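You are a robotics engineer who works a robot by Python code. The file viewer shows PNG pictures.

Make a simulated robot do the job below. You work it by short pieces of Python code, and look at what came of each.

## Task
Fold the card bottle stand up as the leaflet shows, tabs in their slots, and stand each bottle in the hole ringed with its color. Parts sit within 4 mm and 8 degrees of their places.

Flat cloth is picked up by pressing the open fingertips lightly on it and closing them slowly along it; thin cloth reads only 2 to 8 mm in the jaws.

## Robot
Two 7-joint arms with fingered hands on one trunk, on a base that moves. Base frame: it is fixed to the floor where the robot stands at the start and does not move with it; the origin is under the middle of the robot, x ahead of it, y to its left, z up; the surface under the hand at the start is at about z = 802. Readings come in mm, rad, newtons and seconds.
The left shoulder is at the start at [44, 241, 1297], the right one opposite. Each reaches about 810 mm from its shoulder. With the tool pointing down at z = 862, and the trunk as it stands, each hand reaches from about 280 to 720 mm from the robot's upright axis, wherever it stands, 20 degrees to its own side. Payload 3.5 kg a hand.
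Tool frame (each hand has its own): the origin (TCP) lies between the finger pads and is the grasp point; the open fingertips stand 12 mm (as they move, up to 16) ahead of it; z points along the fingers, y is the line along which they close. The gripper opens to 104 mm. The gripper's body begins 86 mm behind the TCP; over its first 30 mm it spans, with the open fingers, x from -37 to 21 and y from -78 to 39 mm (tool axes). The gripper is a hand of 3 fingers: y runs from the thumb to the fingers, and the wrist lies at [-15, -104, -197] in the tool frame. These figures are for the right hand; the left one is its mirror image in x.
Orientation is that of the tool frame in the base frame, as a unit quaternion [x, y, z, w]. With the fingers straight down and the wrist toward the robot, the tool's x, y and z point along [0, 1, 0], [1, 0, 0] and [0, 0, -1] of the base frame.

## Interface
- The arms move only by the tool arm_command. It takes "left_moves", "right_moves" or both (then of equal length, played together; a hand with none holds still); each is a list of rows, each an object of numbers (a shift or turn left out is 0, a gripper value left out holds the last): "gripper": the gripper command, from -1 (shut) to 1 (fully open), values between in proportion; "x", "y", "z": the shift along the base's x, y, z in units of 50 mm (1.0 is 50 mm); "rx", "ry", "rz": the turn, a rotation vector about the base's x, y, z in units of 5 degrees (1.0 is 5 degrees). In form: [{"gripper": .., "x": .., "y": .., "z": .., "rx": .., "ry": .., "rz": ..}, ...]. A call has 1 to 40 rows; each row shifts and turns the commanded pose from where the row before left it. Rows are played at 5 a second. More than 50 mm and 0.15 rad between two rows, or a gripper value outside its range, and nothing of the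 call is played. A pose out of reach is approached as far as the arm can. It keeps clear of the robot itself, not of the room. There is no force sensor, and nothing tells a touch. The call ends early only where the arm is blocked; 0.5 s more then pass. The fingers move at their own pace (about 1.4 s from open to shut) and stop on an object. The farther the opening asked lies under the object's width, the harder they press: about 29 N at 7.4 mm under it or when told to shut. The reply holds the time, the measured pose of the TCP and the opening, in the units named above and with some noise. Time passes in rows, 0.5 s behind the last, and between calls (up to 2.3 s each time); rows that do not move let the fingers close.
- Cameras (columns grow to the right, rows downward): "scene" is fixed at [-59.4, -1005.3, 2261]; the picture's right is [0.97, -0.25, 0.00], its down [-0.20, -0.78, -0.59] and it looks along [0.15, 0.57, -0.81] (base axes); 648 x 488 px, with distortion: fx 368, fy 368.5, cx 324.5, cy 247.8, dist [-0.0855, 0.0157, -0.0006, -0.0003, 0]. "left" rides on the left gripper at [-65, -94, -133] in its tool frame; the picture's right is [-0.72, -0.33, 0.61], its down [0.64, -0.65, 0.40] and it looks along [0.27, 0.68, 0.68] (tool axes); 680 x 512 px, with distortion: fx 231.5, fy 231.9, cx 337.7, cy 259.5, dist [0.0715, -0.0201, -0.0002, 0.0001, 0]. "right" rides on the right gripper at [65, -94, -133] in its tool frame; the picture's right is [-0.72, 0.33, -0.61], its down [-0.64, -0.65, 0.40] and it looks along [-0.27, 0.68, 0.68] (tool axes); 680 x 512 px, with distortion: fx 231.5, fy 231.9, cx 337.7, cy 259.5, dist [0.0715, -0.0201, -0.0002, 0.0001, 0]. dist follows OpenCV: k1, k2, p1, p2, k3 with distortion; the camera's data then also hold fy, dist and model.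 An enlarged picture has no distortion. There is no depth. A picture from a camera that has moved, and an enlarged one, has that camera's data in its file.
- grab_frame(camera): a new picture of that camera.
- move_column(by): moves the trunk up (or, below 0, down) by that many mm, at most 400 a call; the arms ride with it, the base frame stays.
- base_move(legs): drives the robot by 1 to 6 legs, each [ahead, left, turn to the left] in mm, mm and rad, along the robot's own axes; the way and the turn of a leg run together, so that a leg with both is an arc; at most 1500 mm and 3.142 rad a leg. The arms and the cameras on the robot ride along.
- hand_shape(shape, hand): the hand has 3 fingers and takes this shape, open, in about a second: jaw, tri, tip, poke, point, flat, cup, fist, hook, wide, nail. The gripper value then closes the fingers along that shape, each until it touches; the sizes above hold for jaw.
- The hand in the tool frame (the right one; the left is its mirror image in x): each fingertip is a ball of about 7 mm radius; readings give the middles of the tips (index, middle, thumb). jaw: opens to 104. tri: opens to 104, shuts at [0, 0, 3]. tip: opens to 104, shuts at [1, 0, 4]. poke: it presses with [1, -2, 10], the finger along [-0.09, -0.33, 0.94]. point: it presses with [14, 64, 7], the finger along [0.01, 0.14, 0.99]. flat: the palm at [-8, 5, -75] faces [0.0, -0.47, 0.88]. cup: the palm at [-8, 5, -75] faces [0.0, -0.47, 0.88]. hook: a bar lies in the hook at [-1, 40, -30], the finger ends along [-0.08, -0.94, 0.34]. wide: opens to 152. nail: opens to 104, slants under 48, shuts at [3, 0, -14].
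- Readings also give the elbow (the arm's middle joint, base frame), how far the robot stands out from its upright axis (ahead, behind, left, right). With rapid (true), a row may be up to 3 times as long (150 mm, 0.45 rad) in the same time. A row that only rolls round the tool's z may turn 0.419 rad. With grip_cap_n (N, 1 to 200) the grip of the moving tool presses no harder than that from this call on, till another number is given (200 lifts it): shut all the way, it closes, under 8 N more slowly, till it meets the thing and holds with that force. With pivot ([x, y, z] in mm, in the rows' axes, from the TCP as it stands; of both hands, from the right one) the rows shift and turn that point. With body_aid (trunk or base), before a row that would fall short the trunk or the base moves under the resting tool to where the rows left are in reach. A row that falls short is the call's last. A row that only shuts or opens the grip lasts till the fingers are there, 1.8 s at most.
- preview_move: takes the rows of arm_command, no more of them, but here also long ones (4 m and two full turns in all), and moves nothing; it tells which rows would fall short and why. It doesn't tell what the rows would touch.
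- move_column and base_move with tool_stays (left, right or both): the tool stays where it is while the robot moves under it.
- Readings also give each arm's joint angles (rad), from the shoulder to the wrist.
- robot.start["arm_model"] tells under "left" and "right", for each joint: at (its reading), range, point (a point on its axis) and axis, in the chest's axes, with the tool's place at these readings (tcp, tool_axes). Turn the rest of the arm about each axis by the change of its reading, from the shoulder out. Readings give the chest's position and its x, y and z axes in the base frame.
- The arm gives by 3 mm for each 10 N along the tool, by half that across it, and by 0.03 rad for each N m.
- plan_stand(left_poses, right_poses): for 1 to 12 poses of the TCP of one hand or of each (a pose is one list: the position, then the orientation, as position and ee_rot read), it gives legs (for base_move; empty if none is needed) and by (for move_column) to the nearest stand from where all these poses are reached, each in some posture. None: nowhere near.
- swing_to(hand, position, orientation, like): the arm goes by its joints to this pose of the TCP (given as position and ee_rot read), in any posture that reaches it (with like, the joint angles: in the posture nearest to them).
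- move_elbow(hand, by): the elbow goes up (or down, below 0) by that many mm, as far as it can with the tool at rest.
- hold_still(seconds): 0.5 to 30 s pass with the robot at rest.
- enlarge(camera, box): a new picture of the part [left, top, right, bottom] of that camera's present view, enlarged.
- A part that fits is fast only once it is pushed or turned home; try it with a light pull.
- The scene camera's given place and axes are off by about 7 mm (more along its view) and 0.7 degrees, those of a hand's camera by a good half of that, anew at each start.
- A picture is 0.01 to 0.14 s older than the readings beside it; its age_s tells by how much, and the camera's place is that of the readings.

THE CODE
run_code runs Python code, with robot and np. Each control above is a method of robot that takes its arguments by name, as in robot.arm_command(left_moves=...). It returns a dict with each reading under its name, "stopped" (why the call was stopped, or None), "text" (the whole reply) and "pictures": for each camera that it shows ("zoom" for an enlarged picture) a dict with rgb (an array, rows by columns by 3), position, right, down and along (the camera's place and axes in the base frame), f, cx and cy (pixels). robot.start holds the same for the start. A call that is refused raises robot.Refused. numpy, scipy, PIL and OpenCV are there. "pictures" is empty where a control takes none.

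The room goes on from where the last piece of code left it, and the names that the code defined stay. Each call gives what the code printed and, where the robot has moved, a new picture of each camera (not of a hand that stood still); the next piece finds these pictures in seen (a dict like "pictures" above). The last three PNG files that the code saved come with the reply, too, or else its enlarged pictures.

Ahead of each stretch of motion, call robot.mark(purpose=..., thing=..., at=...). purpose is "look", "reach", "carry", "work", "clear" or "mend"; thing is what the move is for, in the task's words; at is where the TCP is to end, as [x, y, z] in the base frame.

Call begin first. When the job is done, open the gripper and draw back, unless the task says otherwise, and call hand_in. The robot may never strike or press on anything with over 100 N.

Request:
begin()

```text
The code runs in /workdir/runs/start0.
time: 0.0
left_position: [322.4, 460.1, 1031.6]
left_ee_rot: [0.707, 0.707, 0.0, 0.0]
left_opening: 103.8
left_shape: jaw
left_fingertips: [[-5.9, 58.6, 3.2], [10.1, 59.2, 3.8], [0.1, -58.1, 2.3]]
left_joint angles: [-0.284, 0.654, 0.777, 2.26, 0.97, -1.562, -0.042]
left_elbow: [-13.9, 441.3, 1075.1]
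right_position: [471.7, -237.5, 1105.7]
right_ee_rot: [0.707, 0.707, 0.0, 0.0]
right_opening: 103.5
right_shape: jaw
right_fingertips: [[6.3, 58.2, 3.2], [-11.3, 58.5, 4.3], [-0.4, -59.0, 1.5]]
right_joint angles: [0.665, 0.372, -0.197, 2.162, 0.393, -2.007, 0.401]
right_elbow: [226.5, -344.1, 1080.1]
trunk travel left (down, up): [-393.0, 362.0]
robot x, y, heading: [-2.1, 1.9, -0.0]
stands out: [548.0, 240.0, 530.0, 410.0]
chest position: [23.2, 0.4, 1298.3]
chest axes: [[0.9979, 0.0, -0.0655], [0.0, 1.0, 0.0], [0.0655, 0.0, 0.9979]]
at 0 s; pictures: scene, right, left
```

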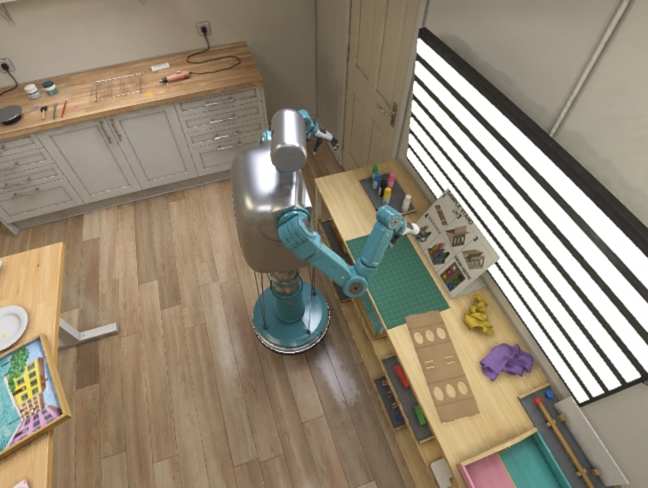

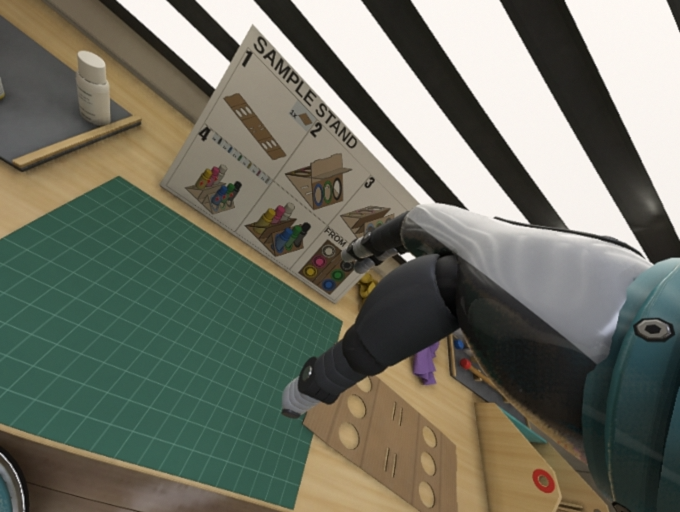

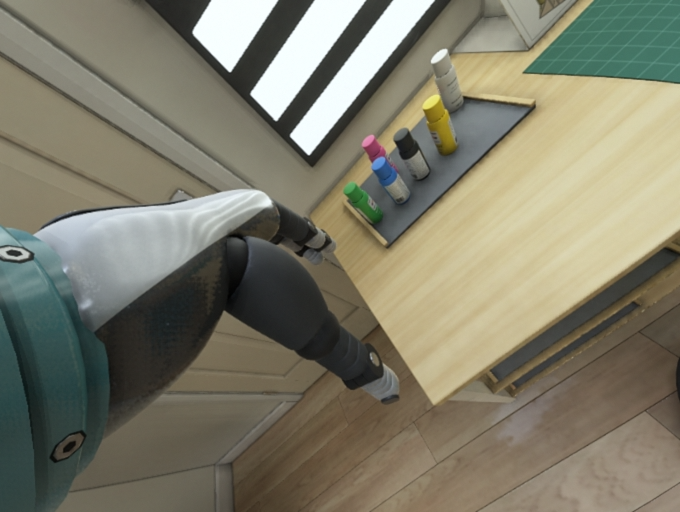

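```python
from PIL import Image
import cv2, json
print(robot.start.keys())
print({k:(v if k!='rgb' else v.shape) for k,v in robot.start['pictures']['right'].items()})
print(robot.start['arm_model'])
def sv(p,name,scale=1):
    im=Image.fromarray(p['rgb'] if isinstance(p,dict) else p)
    if scale!=1: im=im.resize((int(im.width*scale),int(im.height*scale)),Image.LANCZOS)
    im.save(name)
z1=robot.enlarge(camera='right',box=[150,20,420,310])
sv(z1['pictures']['zoom'],'a.png')
z2=robot.enlarge(camera='scene',box=[405,185,510,300])
sv(z2['pictures']['zoom'],'b.png')
z3=robot.enlarge(camera='scene',box=[380,300,510,430])
sv(z3['pictures']['zoom'],'c.png')
print(z3['text'])
print({k:(v if k!='rgb' else v.shape) for k,v in z3['pictures']['zoom'].items()})
```

```text
dict_keys(['stopped', 'text', 'time', 'left_position', 'left_ee_rot', 'left_opening', 'left_shape', 'left_fingertips', 'left_joint angles', 'left_elbow', 'right_position', 'right_ee_rot', 'right_opening', 'right_shape', 'right_fingertips', 'right_joint angles', 'right_elbow', 'trunk travel left (down, up)', 'robot x, y, heading', 'stands out', 'chest position', 'chest axes', 'pictures', 'arm_model'])
{'position': array([ 377.9, -173.2, 1238.5]), 'right': array([ 0.3261, -0.7198,  0.613 ]), 'down': array([-0.6532, -0.6402, -0.4043]), 'along': array([ 0.6834, -0.2685, -0.6789]), 'f': 231.5, 'cx': 337.7, 'cy': 259.5, 'fy': 231.9, 'dist': array([ 0.0715, -0.0201, -0.0002,  0.0001,  0.    ]), 'model': 'radial', 'age_s': 0.104, 'rgb': (512, 680, 3)}
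{'left': {'at': [-0.28484, 0.65537, 0.77737, 2.2602, 0.97058, -1.56277, -0.04154], 'range': [[-1.15192, 2.96706], [-0.40143, 2.56563], [-2.56563, 2.56563], [0.03491, 2.51327], [-2.86234, 2.86234], [-2.00713, 2.00713], [-3.00197, 3.00197]], 'point': [[20.0, 173.5, 0.0], [20.0, 240.5, 0.0], [-0.2, 295.7, -68.8], [-24.1, 440.3, -223.5], [53.6, 467.7, -178.9], [197.9, 475.5, -56.6], [233.8, 475.5, -98.3]], 'axis': [[0.0, -1.0, 0.0], [0.9597, 0.0, -0.281], [0.2228, -0.6094, 0.7609], [0.5511, -0.5651, -0.614], [-0.7622, -0.0414, -0.6461], [0.031, -0.9991, 0.0275], [-0.6527, 0.0006, 0.7576]], 'slides': [False, False, False, False, False, False, False], 'tcp': [315.0, 460.3, -246.6], 'tool_axes': [[0.0004, 1.0, -0.0004], [0.9979, -0.0004, 0.0653], [0.0653, -0.0005, -0.9979]]}, 'right': {'at': [0.66549, 0.37228, -0.19687, 2.16176, 0.3934, -2.00643, 0.40073], 'range': [[-1.15192, 2.96706], [-0.40143, 2.56563], [-2.56563, 2.56563], [0.03491, 2.51327], [-2.86234, 2.86234], [-2.00713, 2.00713], [-3.00197, 3.00197]], 'point': [[20.0, -173.5, 0.0], [20.0, -240.5, 0.0], [72.0, -273.4, -66.3], [216.9, -345.0, -205.2], [275.5, -319.2, -136.9], [343.0, -252.2, 26.8], [378.9, -252.2, -14.8]], 'axis': [[0.0, -1.0, 0.0], [-0.7866, 0.0, -0.6175], [0.5752, -0.3637, -0.7327], [-0.0664, -0.9135, 0.4014], [0.3566, 0.3539, 0.8646], [0.2959, -0.9206, 0.2548], [0.6528, 0.0002, -0.7575]], 'slides': [False, False, False, False, False, False, False], 'tcp': [460.1, -237.1, -163.2], 'tool_axes': [[-0.0005, 1.0, -0.0002], [0.9979, 0.0005, 0.0655], [0.0655, -0.0002, -0.9979]]}}
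3.54 times; it has an f, cx and cy of its own
{'position': array([  -59.4, -1005.3,  2261. ]), 'right': array([ 0.9685, -0.249 ,  0.    ]), 'down': array([-0.2006, -0.7804, -0.5922]), 'along': array([ 0.1475,  0.5736, -0.8058]), 'f': 1301.2, 'cx': -117.4, 'cy': -185.1, 'age_s': 0.092, 'rgb': (488, 648, 3)}
at 0 s; pictures: a.png, b.png, c.png
```

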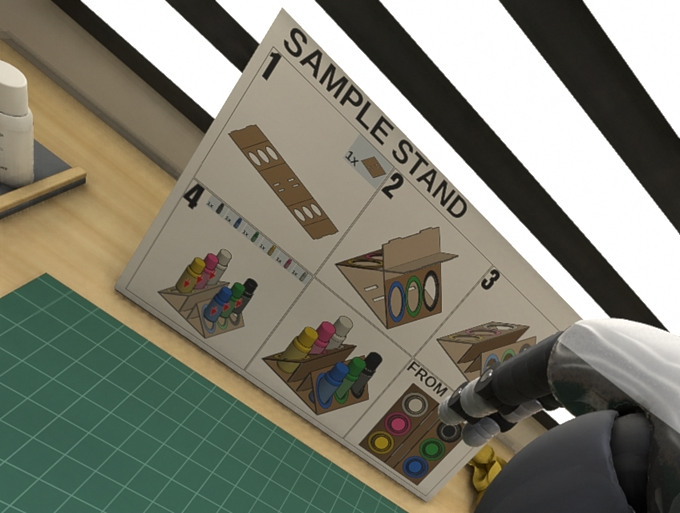

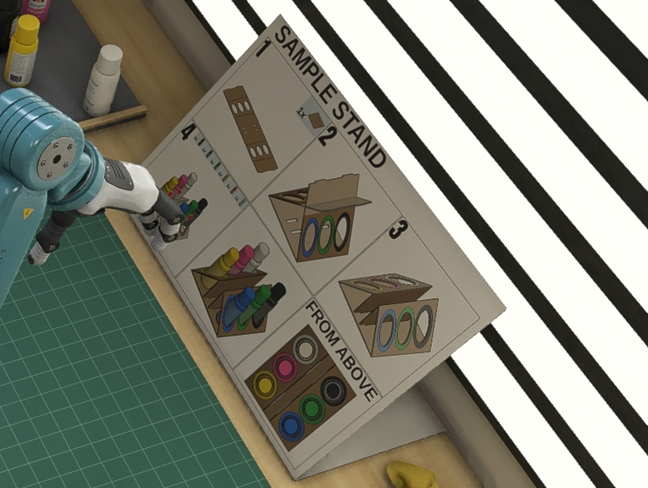

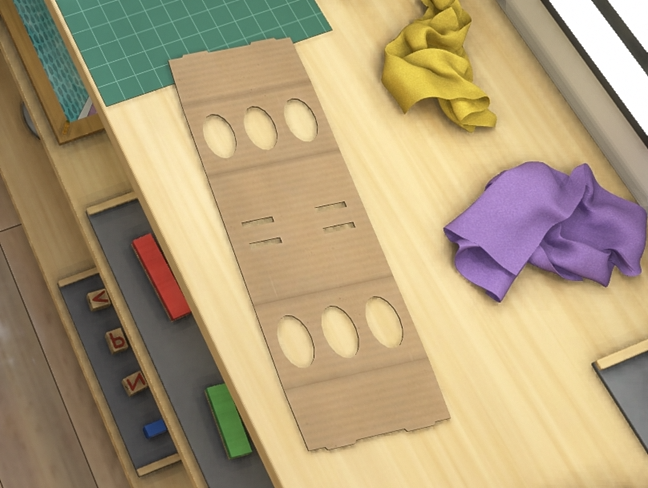

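```python
Z={}
def zoom(cam,box,name=None):
    z=robot.enlarge(camera=cam,box=box)['pictures']['zoom']
    if name: sv(z,name)
    return z
Z['s2']=zoom('scene',[440,218,480,252],'a.png')
Z['s3']=zoom('scene',[458,240,498,274],'b.png')
Z['r2']=zoom('right',[270,130,370,220],'c.png')
```

```text
at 0 s; pictures: a.png, b.png, c.png
```

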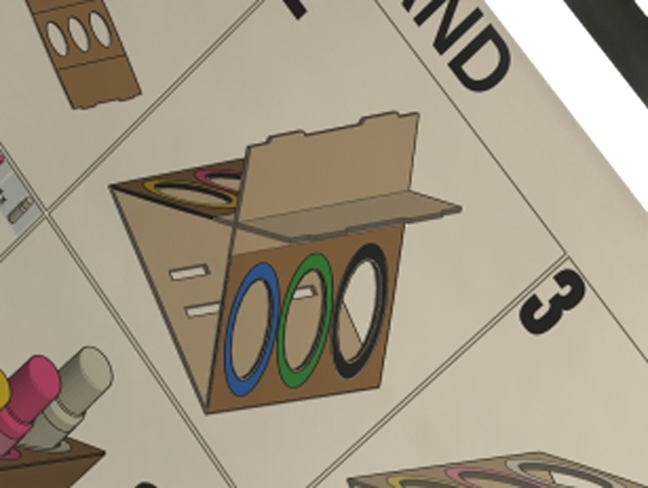

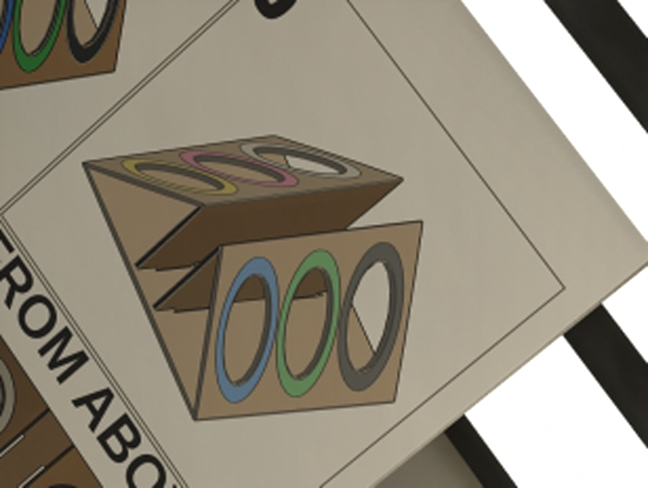

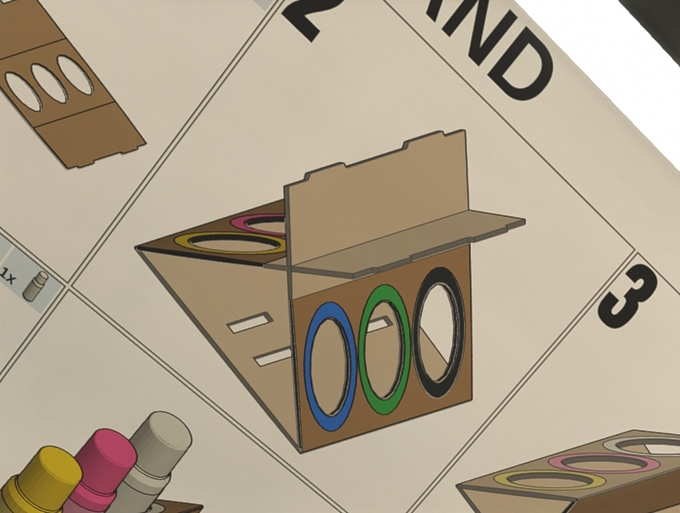

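```python
def ray(p,u,v):
    if 'dist' in p and p.get('dist') is not None and np.any(p['dist']):
        K=np.array([[p['f'],0,p['cx']],[0,p.get('fy',p['f']),p['cy']],[0,0,1.]])
        x,y=cv2.undistortPointsIter(np.array([[[u,v]]],float),K,np.array(p['dist']),None,None,(3,100,1e-9))[0,0]
    else:
        x,y=(u-p['cx'])/p['f'],(v-p['cy'])/p.get('fy',p['f'])
    d=x*np.array(p['right'])+y*np.array(p['down'])+np.array(p['along'])
    return np.array(p['position'],float),d/np.linalg.norm(d)
def onz(p,u,v,z):
    o,d=ray(p,u,v); return o+d*(z-o[2])/d[2]
def proj(p,P):
    P=np.asarray(P,float); sh=P.shape[:-1]; P=P.reshape(-1,3)-p['position']
    X=P@p['right'];Y=P@p['down'];Zc=P@p['along']
    x=X/Zc;y=Y/Zc
    if p.get('dist') is not None:
        k1,k2,p1,p2,k3=p['dist'];r2=x*x+y*y;rad=1+k1*r2+k2*r2**2+k3*r2**3
        x,y=x*rad+2*p1*x*y+p2*(r2+2*x*x),y*rad+p1*(r2+2*y*y)+2*p2*x*y
    return np.stack([x*p['f']+p['cx'],y*p.get('fy',p['f'])+p['cy']],-1).reshape(sh+(2,))
def tri(obs):
    A=np.zeros((3,3));b=np.zeros(3)
    for p,u,v in obs:
        o,d=ray(p,u,v);M=np.eye(3)-np.outer(d,d);A+=M;b+=M@o
    X=np.linalg.solve(A,b)
    return X,[np.round(np.linalg.norm(np.cross(X-ray(p,u,v)[0],ray(p,u,v)[1])),1) for p,u,v in obs]
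def ortho(p,x0,x1,y0,y1,z,s=2,grid=None):
    # top view: x up, y left
    xs=x1-(np.arange(int((x1-x0)*s))+.5)/s; ys=y1-(np.arange(int((y1-y0)*s))+.5)/s
    XX,YY=np.meshgrid(xs,ys,indexing='ij')
    uv=proj(p,np.stack([XX,YY,np.full_like(XX,z)],-1)).astype(np.float32)
    im=cv2.remap(p['rgb'],uv[...,0],uv[...,1],cv2.INTER_CUBIC)
    if grid:
        im=im.copy()
        for x in np.arange(np.ceil(x0/grid)*grid,x1,grid):
            r=int((x1-x)*s); cv2.line(im,(0,r),(12,r),(255,0,0),1); cv2.putText(im,str(int(x)),(14,r+4),0,0.4,(255,0,0),1)
        for y in np.arange(np.ceil(y0/grid)*grid,y1,grid):
            c=int((y1-y)*s); cv2.line(im,(c,0),(c,12),(255,0,0),1); cv2.putText(im,str(int(y)),(c-14,24),0,0.4,(255,0,0),1)
    return im
pl=z2['pictures']['zoom']
src=np.float32([[280,14],[506,310],[296,480],[140,168]])
pl2=z1['pictures']['zoom']
H=cv2.getPerspectiveTransform(src,np.float32([[0,0],[1260,0],[1260,900],[0,900]]))
sv(cv2.warpPerspective(pl['rgb'],H,(1260,900),flags=cv2.INTER_CUBIC),'a.png')
pc=z3['pictures']['zoom']
for uv in [(170,61),(293,40),(451,418),(307,451)]: print(onz(pc,*uv,804))
sv(ortho(pc,250,650,-950,-350,804,2,50),'b.png')
Z['rc']=zoom('right',[290,360,490,512],'c.png')
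```

```text
[ 454.11202603 -416.33852289  804.        ]
[ 611.57351658 -427.69498804  804.        ]
[ 584.73661631 -866.22212788  804.        ]
[ 426.56137785 -857.80100027  804.        ]
at 0 s; pictures: a.png, b.png, c.png
```

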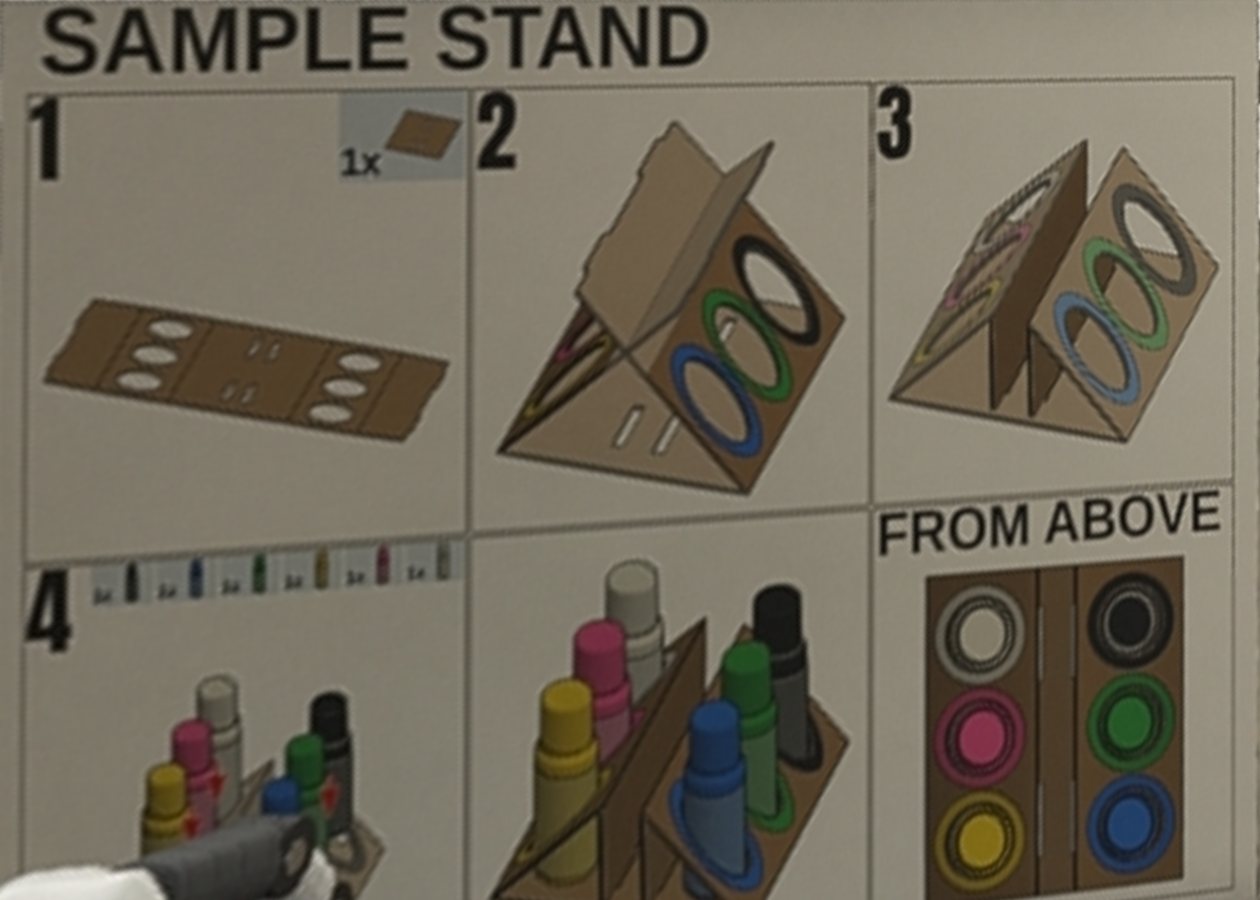

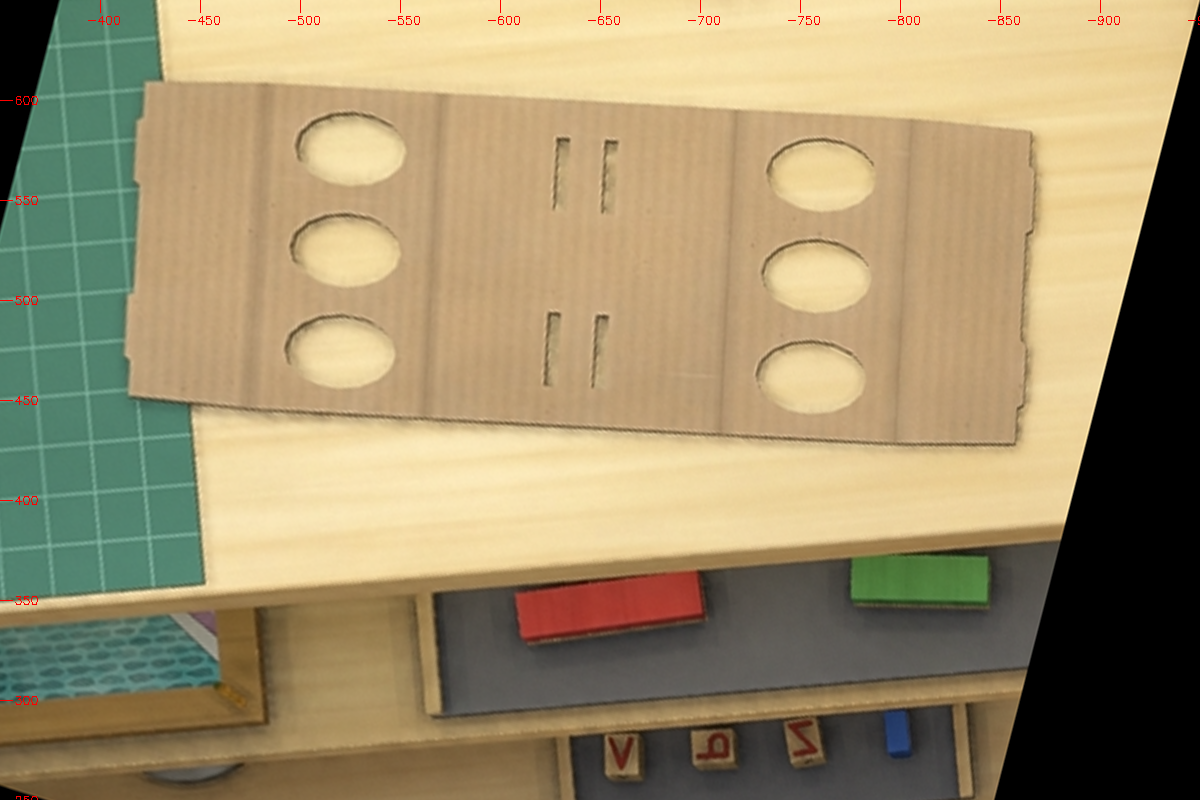

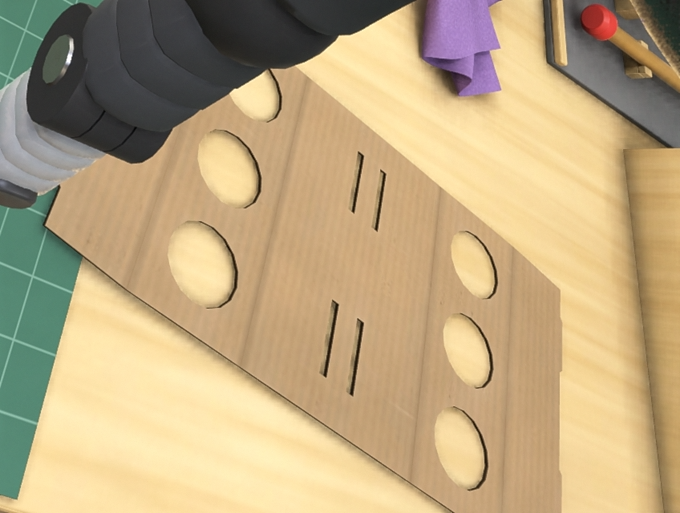

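```python
Z['c1']=zoom('scene',[398,305,460,352],'a.png')
Z['c2']=zoom('scene',[412,340,474,387],'b.png')
Z['c3']=zoom('scene',[425,382,487,429],'c.png')
for k in ['c1','c2','c3']: print(Z[k]['f'],Z[k]['cx'],Z[k]['cy'])
```

```text
3687.9 -738.9 -575.7
3601.7 -860.9 -911.3
3476.7 -957.7 -1290.2
at 0 s; pictures: a.png, b.png, c.png
```

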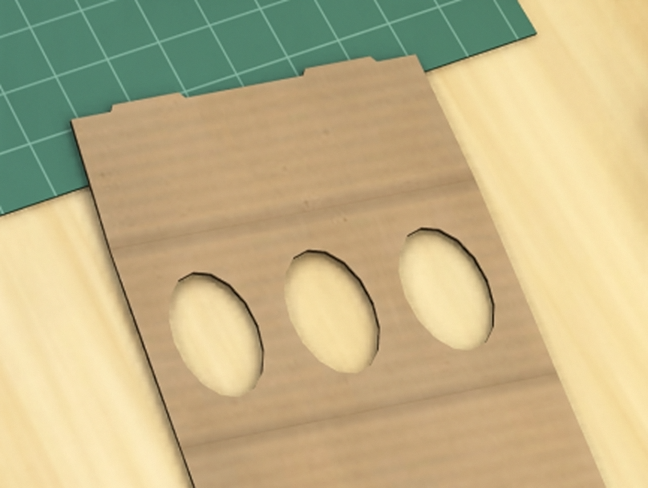

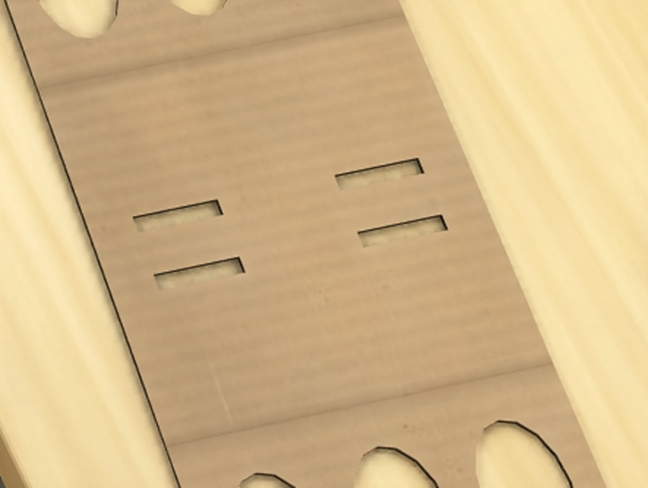

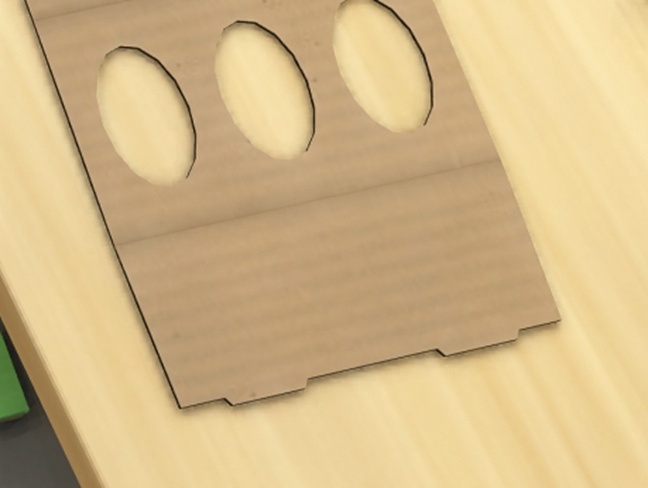

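```python
Z['r_1']=zoom('right',[290,395,380,463],'a.png')
Z['r_2']=zoom('right',[350,400,440,490],'b.png')
Z['r_3']=zoom('right',[400,430,490,512],'c.png')
```

```text
at 0 s; pictures: a.png, b.png, c.png
```

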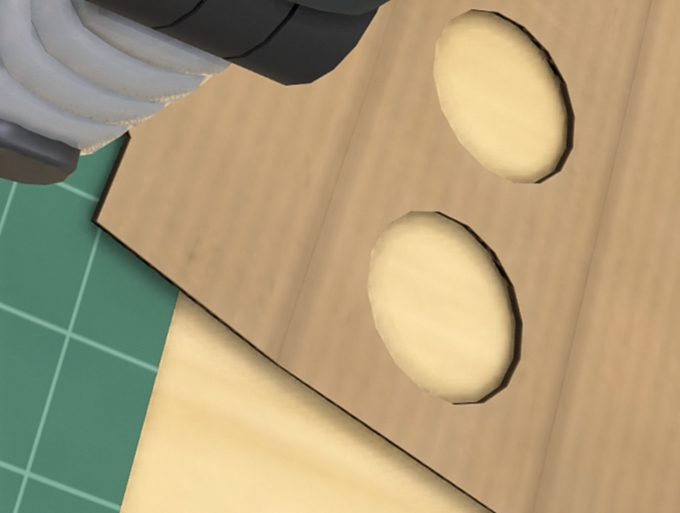

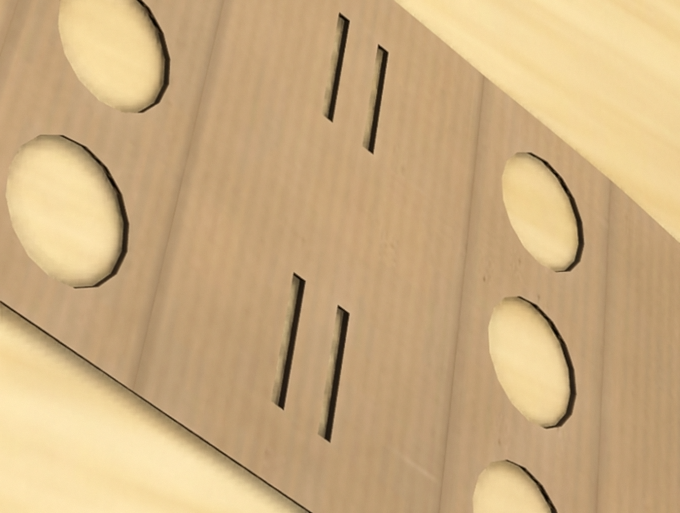

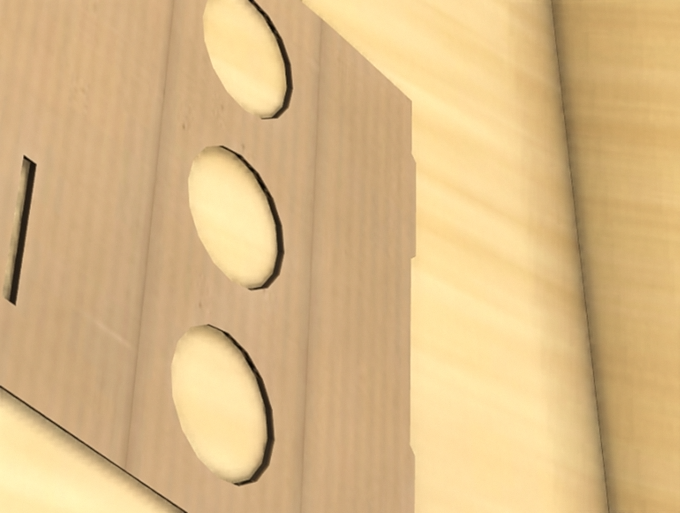

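```python
from scipy.optimize import least_squares
from scipy.spatial.transform import Rotation as Rot
def adj(p,d):
    q=dict(p); Rm=Rot.from_rotvec(d[3:6]).as_matrix()
    q['position']=p['position']+d[:3]
    for k in['right','down','along']: q[k]=Rm@p[k]
    return q
# card frame: a along width (+x), b along length (+y); side s=+1 left, -1 right
def cardpt(P,panel,s,a,l):
    cx,cy,yaw,W,Bh,Hl,Fl,aL1,aL2,aR1,aR2=P[:11]
    a1,a2=(aL1,aL2) if s>0 else (aR1,aR2)
    if panel=='B': b,z=l,0
    elif panel=='H': b,z=Bh+l*np.cos(a1),l*np.sin(a1)
    else: b,z=Bh+Hl*np.cos(a1)+l*np.cos(a1+a2),Hl*np.sin(a1)+l*np.sin(a1+a2)
    b*=s
    return np.array([cx+a*np.cos(yaw)-b*np.sin(yaw),cy+a*np.sin(yaw)+b*np.cos(yaw),804.5+z])
def obsl(P):
    W,Bh,Hl,Fl=P[3:7]; si,so,sa,sb,tl,ta,tb=P[11:18]; w=W/2
    L=[('c1',(72,120),'F',1,-w,Fl),('c1',(416,55),'F',1,w,Fl),('c1',(113,104),'F',1,-tb,Fl+tl),('c1',(181,93),'F',1,-ta,Fl+tl),('c1',(305,68),'F',1,ta,Fl+tl),('c1',(371,57),'F',1,tb,Fl+tl),
    ('c1',(114,250),'F',1,-w,0),('c1',(476,180),'F',1,w,0),('c1',(180,447),'H',1,-w,0),('c1',(556,374),'H',1,w,0),
    ('c2',(133,217),'B',1,-sb,so),('c2',(218,200),'B',1,-sa,so),('c2',(223,214),'B',1,-sa,si),('c2',(139,232),'B',1,-sb,si),
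    ('c2',(335,176),'B',1,sa,so),('c2',(419,158),'B',1,sb,so),('c2',(424,173),'B',1,sb,si),('c2',(341,190),'B',1,sa,si),
    ('c2',(154,275),'B',-1,-sb,si),('c2',(240,257),'B',-1,-sa,si),('c2',(245,272),'B',-1,-sa,so),('c2',(159,290),'B',-1,-sb,so),
    ('c2',(358,233),'B',-1,sa,si),('c2',(442,215),'B',-1,sb,si),('c2',(448,230),'B',-1,sb,so),('c2',(363,248),'B',-1,sa,so),
    ('c2',(167,447),'H',-1,-w,0),('c2',(553,364),'H',-1,w,0),('c3',(118,246),'F',-1,-w,0),('c3',(499,158),'F',-1,w,0),('c3',(181,407),'F',-1,-w,Fl),('c3',(559,320),'F',-1,w,Fl),
    ('c3',(233,404),'F',-1,-tb,Fl+tl),('c3',(305,388),'F',-1,-ta,Fl+tl),('c3',(446,355),'F',-1,ta,Fl+tl),('c3',(517,339),'F',-1,tb,Fl+tl),
    ('r_1',(97,220),'F',1,-w,Fl),('r_1',(279,364),'F',1,-w,0),('r_2',(133,391),'H',1,-w,0),('r_2',(484,75),'H',-1,w,0),('r_2',(611,180),'F',-1,w,0),('r_3',(412,101),'F',-1,w,Fl),('r_3',(126,475),'H',-1,-w,0),
    ('r_2',(340,13),'B',1,sb,so),('r_2',(350,19),'B',1,sb,si),('r_2',(332,122),'B',1,sa,si),('r_2',(379,45),'B',-1,sb,si),('r_2',(388,52),'B',-1,sb,so),('r_2',(372,154),'B',-1,sa,so),
    ('r_2',(294,273),'B',1,-sa,so),('r_2',(305,280),'B',1,-sa,si),('r_2',(283,410),'B',1,-sb,si),('r_2',(338,306),'B',-1,-sa,si),('r_2',(350,313),'B',-1,-sa,so),('r_2',(329,442),'B',-1,-sb,so)]
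    return L
def res(P):
    r=[]
    for k,uv,pn,s,a,l in obsl(P):
        p=adj(Z[k],P[18:24] if k[0]=='c' else P[24:30])
        r+=list(proj(p,cardpt(P,pn,s,a,l))-uv)
    r+=list(P[18:21]/5)+list(P[21:24]/0.008)+list(P[24:27]/3)+list(P[27:30]/0.005)
    return np.array(r)
P0=np.array([518,-640,-0.06,158,73,87,60,0,0,0,0,8,15,26,62,3,28,60]+[0]*12,float)
f=least_squares(res,P0); P=f.x
np.set_printoptions(precision=3,suppress=True,linewidth=160)
print(P[:7],np.degrees(P[7:11]),P[11:18]);print(P[18:21],np.degrees(P[21:24]),P[24:27],np.degrees(P[27:30]));print(np.sqrt(np.mean(f.fun**2)),np.abs(f.fun).max())
for s in(1,-1): print(cardpt(P,'F',s,0,0),cardpt(P,'F',s,0,P[6]))
Z['all']=zoom('scene',[300,140,620,488],'a.png')
Z['bt']=zoom('scene',[355,158,425,218],'b.png')
Z['btl']=zoom('left',[330,35,550,255],'c.png')
```

```text
[ 533.146 -644.497   -0.046  162.84    74.069   87.342   60.772] [ 1.347  0.019 -0.232 -0.356] [ 9.041 14.988 25.587 62.408  2.886 29.073 59.276]
[-7.087  0.339  4.74 ] [-0.334 -0.747  0.233] [ 2.551 -0.122 -8.296] [-0.246 -0.807  0.256]
1.729893201251557 7.037471883779972
[ 540.532 -483.278  806.553] [ 543.312 -422.587  808.001]
[ 525.759 -805.739  804.146] [ 522.979 -866.444  803.523]
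at 0 s; pictures: a.png, b.png, c.png
```

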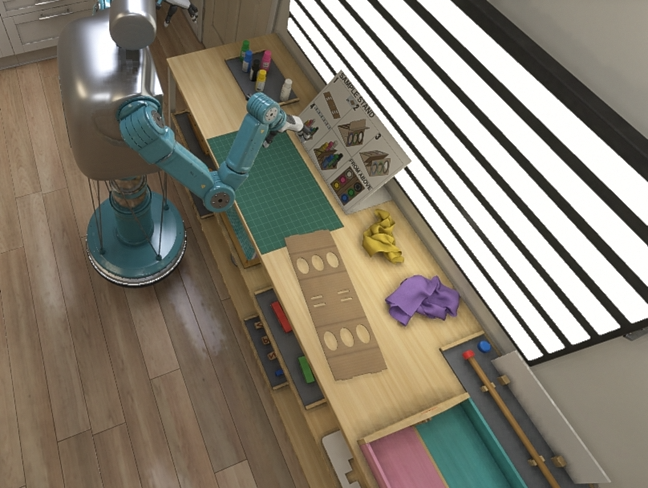

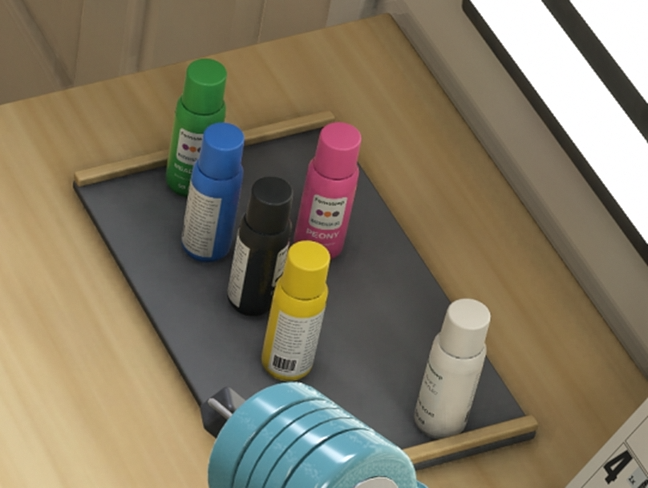

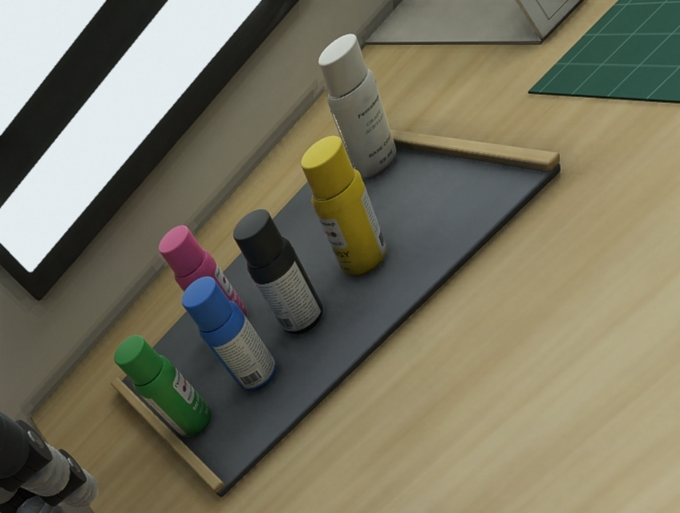

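```python
dS=P[18:24].copy()
pa=adj(Z['all'],dS)
sv(ortho(pa,150,1000,-1250,600,803,0.8,100),'a.png')
pR=adj(robot.start['pictures']['right'],P[24:30])
sv(ortho(pR,150,1000,-1250,600,803,0.8,100),'b.png')
sv(ortho(robot.start['pictures']['left'],150,1000,-1250,600,803,0.8,100),'c.png')
print([m for m in dir(robot) if not m.startswith('_')])
```

```text
['Refused', 'start']
at 0 s; pictures: a.png, b.png, c.png
```

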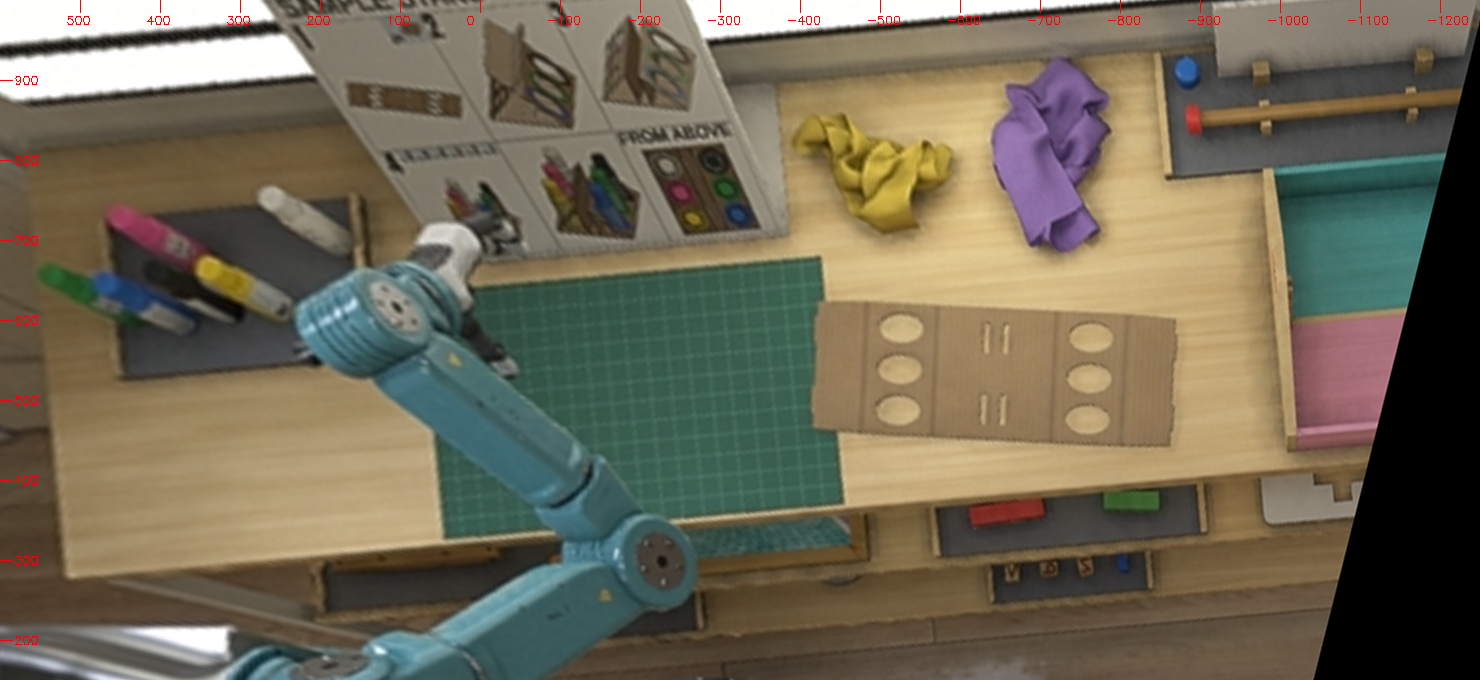

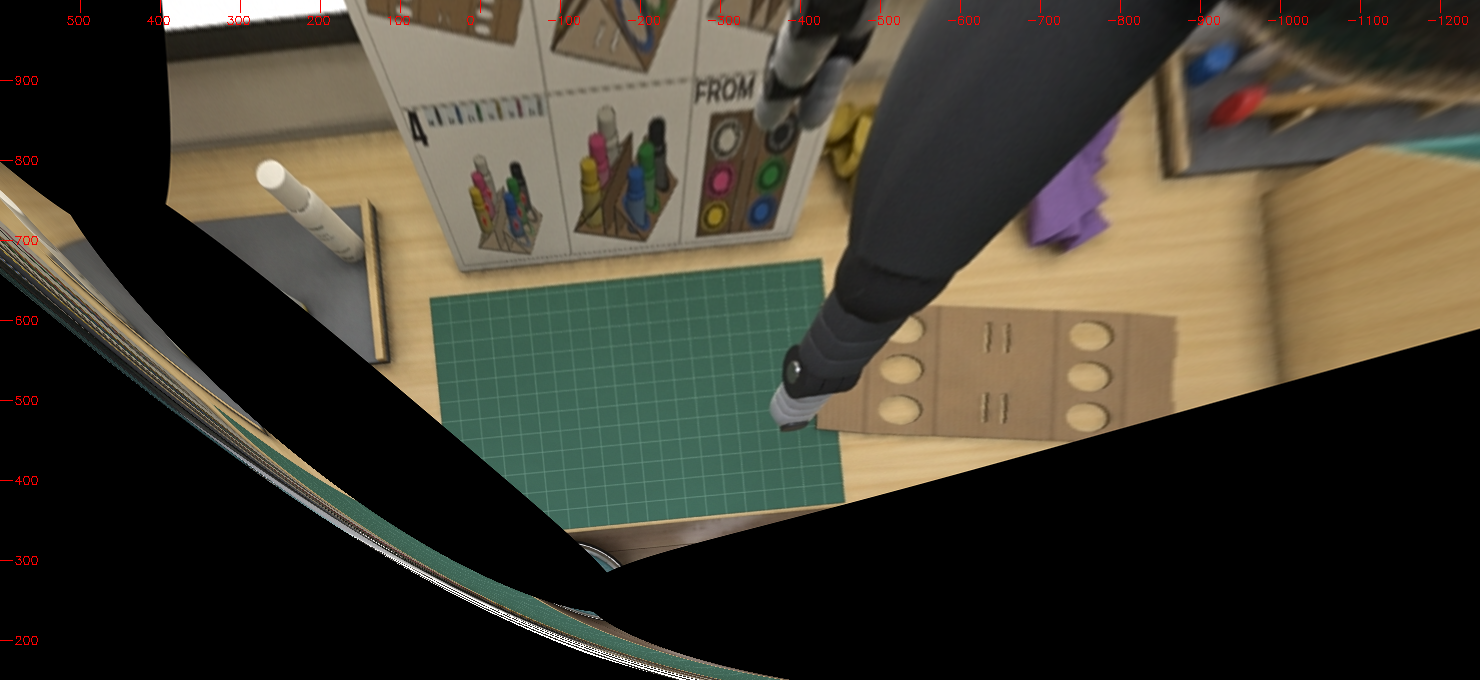

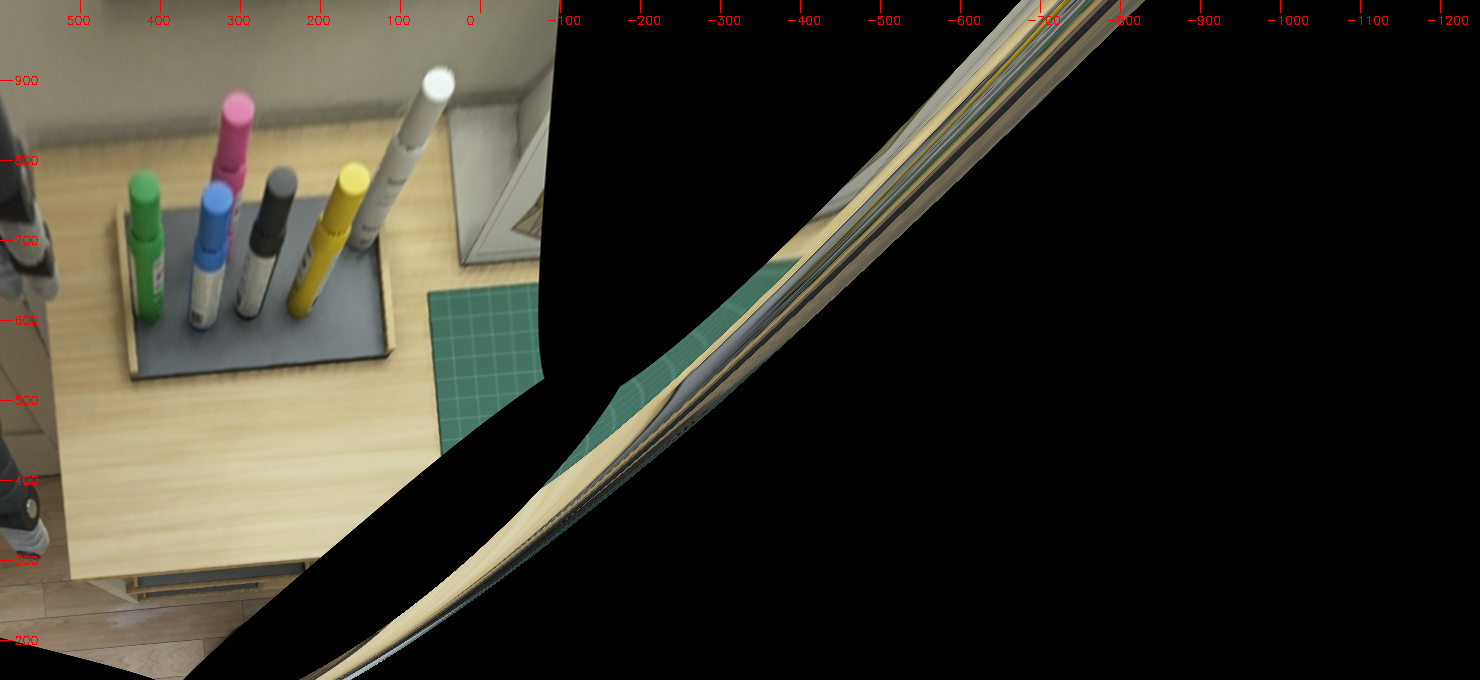

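```python
AM=robot.start['arm_model']
def fk(h,q,full=False):
    m=AM[h]; R=np.eye(3); t=np.zeros(3); pts=[];axs=[]
    for i in range(7):
        a=np.array(m['axis'][i]);a=a/np.linalg.norm(a);p=np.array(m['point'][i])
        pts.append(R@p+t);axs.append(R@a)
        Ri=Rot.from_rotvec(a*(q[i]-m['at'][i])).as_matrix()
        t=R@(p-Ri@p)+t; R=R@Ri
    T=R@np.array(m['tcp'])+t; Rt=R@np.array(m['tool_axes']).T
    return (T,Rt,np.array(pts),np.array(axs)) if full else (T,Rt)
def ik(h,p,R,q0,iters=60,ns=0.0):
    q=np.array(q0,float); rg=np.array(AM[h]['range'])
    for it in range(iters):
        T,Rt,pts,axs=fk(h,q,True)
        e=np.r_[(p-T)/200,Rot.from_matrix(R@Rt.T).as_rotvec()]
        if np.linalg.norm(e)<1e-3 and it>2: break
        J=np.vstack([np.cross(axs,T-pts).T/200,axs.T])
        mid=rg.mean(1);hw=(rg[:,1]-rg[:,0])/2; u=(q-mid)/hw
        Wt=1/(1+5*u**8)
        Jp=(Wt[:,None]*J.T)@np.linalg.inv((J*Wt)@J.T+1e-3*np.eye(6))
        dq=Jp@e
        if it<3: dq+=(np.eye(7)-Jp@J)@(-ns*u**5)
        dq*=min(1,0.3/max(1e-9,np.abs(dq).max()))
        q=np.clip(q+dq,rg[:,0],rg[:,1])
    return q,np.linalg.norm(e)
print(fk('right',AM['right']['at'],True)[2], fk('right',np.zeros(7),True))
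BH,HL,FL=74.,87.3,60.8
def flap_pose(s,th,tf,l=35,thumb_in=True):
    # card frame: x along creases, y along length, z up; origin base centre; returns point (0,y,z) and tool R
    e=lambda a:np.array([0,s*np.cos(a),np.sin(a)])
    th,tf=np.radians(th),np.radians(tf)
    p=np.array([0,s*BH,0])+HL*e(th)+l*e(th+tf)
    n=e(th+tf+np.pi/2)
    y=-n if thumb_in else n; z=np.array([1.,0,0]); x=np.cross(y,z)
    return p,np.stack([x,y,z],1)
path=[(a,0) for a in np.linspace(0,60,7)]+[(60+40*u,135*u) for u in np.linspace(0,1,18)[1:]]+[(a,135) for a in np.linspace(100,135,5)[1:]]
rng=np.random.default_rng(0)
rg=np.array(AM['right']['range'])
import time;t0=time.time()
for thumb_in in(True,False):
  for D,Hc in [(400,-350),(500,-350),(500,-200),(400,-200)]:
    best=[]
    for k in range(8):
        q=rng.uniform(rg[:,0],rg[:,1]); q[:4]=[0.2,0.4,0,1.6]; Q=[];ok=True
        for th,tf in path:
            p,R=flap_pose(-1,th,tf,35,thumb_in); q,e=ik('right',p+[D,0,Hc],R,q,60 if not Q else 15,0.3)
            if e>0.01: ok=False;break
            Q.append(q)
        best.append((len(Q),np.array(Q)))
    best.sort(key=lambda b:-b[0]); n,Q=best[0]
    print(thumb_in,D,Hc,n,len(path),[b[0] for b in best])
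    if n: print('  ',Q[0],Q[-1],'\n  ',Q.min(0),Q.max(0),np.abs(np.diff(Q,axis=0)).max())
print(time.time()-t0)
```

```text
[[  20.  -173.5    0. ]
 [  20.  -240.5    0. ]
 [  72.  -273.4  -66.3]
 [ 216.9 -345.  -205.2]
 [ 275.5 -319.2 -136.9]
 [ 343.  -252.2   26.8]
 [ 378.9 -252.2  -14.8]] (array([ -15.398, -225.465, -800.391]), array([[-0.   ,  0.799, -0.602],
       [ 1.   , -0.   , -0.   ],
       [-0.   , -0.602, -0.799]]), array([[  20.   , -173.5  ,    0.   ],
       [  20.   , -240.5  ,    0.   ],
       [  19.968, -240.498,  -90.455],
       [  48.733, -240.532, -301.614],
       [  19.943, -240.491, -390.697],
       [  19.96 , -240.511, -580.019],
       [  19.983, -240.539, -634.968]]), array([[ 0., -1.,  0.],
       [-1.,  0., -0.],
       [ 0.,  0., -1.],
       [ 0., -1.,  0.],
       [ 0., -0., -1.],
       [-0., -1.,  0.],
       [-0., -0., -1.]]))
True 400 -350 28 28 [28, 28, 7, 7, 0, 0, 0, 0]
   [-0.316  0.236 -0.376  2.213  2.806  1.003  0.53 ] [-0.231  0.179 -0.594  1.925  0.431 -0.069 -1.985] 
   [-0.316 -0.049 -0.927  1.571  0.431 -0.069 -1.985] [-0.005  0.39  -0.376  2.261  2.806  1.46   0.53 ] 0.16947379147264519
True 500 -350 28 28 [28, 28, 28, 9, 9, 9, 0, 0]
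   [-0.064 -0.401  0.114  1.925 -0.152 -0.894  2.837] [ 0.547  0.475 -1.305  1.65  -1.234 -0.518  0.37 ] 
   [-0.067 -0.401 -1.377  1.279 -1.857 -1.482  0.37 ] [ 0.563  0.494  0.114  1.968 -0.152 -0.518  2.975] 0.3109768212954948
True 500 -200 28 28 [28, 28, 28, 28, 28, 12, 12, 12]
   [ 0.16  -0.298 -0.06   2.244 -0.257 -1.469  3.002] [ 0.917  0.601 -1.408  2.067 -0.517 -0.761 -0.077] 
   [ 0.16  -0.348 -1.408  1.789 -1.621 -1.628 -0.077] [ 0.917  0.608 -0.06   2.245 -0.257 -0.65   3.002] 0.23710408812066341
True 400 -200 0 28 [0, 0, 0, 0, 0, 0, 0, 0]
False 400 -350 27 28 [27, 27, 27, 27, 27, 27, 0, 0]
   [-0.227 -0.287  0.297  1.34  -0.44   1.194  0.226] [ 0.208 -0.158 -1.172  1.346 -1.345 -1.813 -2.998] 
   [-0.403 -0.287 -1.355  1.34  -1.345 -1.838 -2.998] [ 0.651  0.838  0.297  2.413 -0.155  1.194  0.226] 0.29310970708889217
False 500 -350 28 28 [28, 28, 28, 28, 28, 28, 0, 0]
   [ 0.185  0.258 -0.676  1.008  0.748  1.264 -0.404] [ 0.687 -0.239 -1.552  0.849 -0.72  -1.864 -2.767] 
   [ 0.08  -0.239 -1.552  0.849 -0.72  -1.902 -2.767] [ 0.852  0.544 -0.521  2.101  0.748  1.264 -0.404] 0.2015260930917509
False 500 -200 27 28 [27, 27, 27, 27, 27, 27, 27, 0]
   [-0.045 -0.394  0.28   1.75  -0.773  0.696  0.521] [ 1.747 -0.358 -2.333  1.503  0.937 -1.987 -2.056] 
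   [-0.079 -0.394 -2.333  1.503 -0.773 -1.987 -2.056] [1.922 0.941 0.28  2.3   1.021 0.696 0.521] 0.2501299011729746
False 400 -200 6 28 [6, 6, 6, 6, 6, 6, 6, 0]
   [-0.396 -0.401  0.192  2.027  2.456 -0.743 -2.632] [-0.298  0.177 -0.072  2.479  1.204 -0.327 -1.863] 
   [-0.402 -0.401 -0.072  2.027  1.204 -0.743 -2.634] [-0.298  0.177  0.192  2.479  2.456 -0.327 -1.863] 0.520637848306541
4.75717830657959
at 0 s; pictures: none, as the robot has not moved
```

```python
Z['h1']=zoom('scene',[375,200,445,255],'a.png')
Z['h2']=zoom('scene',[295,110,355,160],'b.png')
Z['h3']=zoom('right',[270,180,560,430],'c.png')
for k,uv in [('all',(168,58)),('all',(263,252)),('all',(340,432))]: print(onz(adj(Z[k],dS),*uv,802))
```

```text
[287.015 516.704 802.   ]
[ 379.079 -448.481  802.   ]
[ 401.681 -981.247  802.   ]
at 0 s; pictures: a.png, b.png, c.png
```

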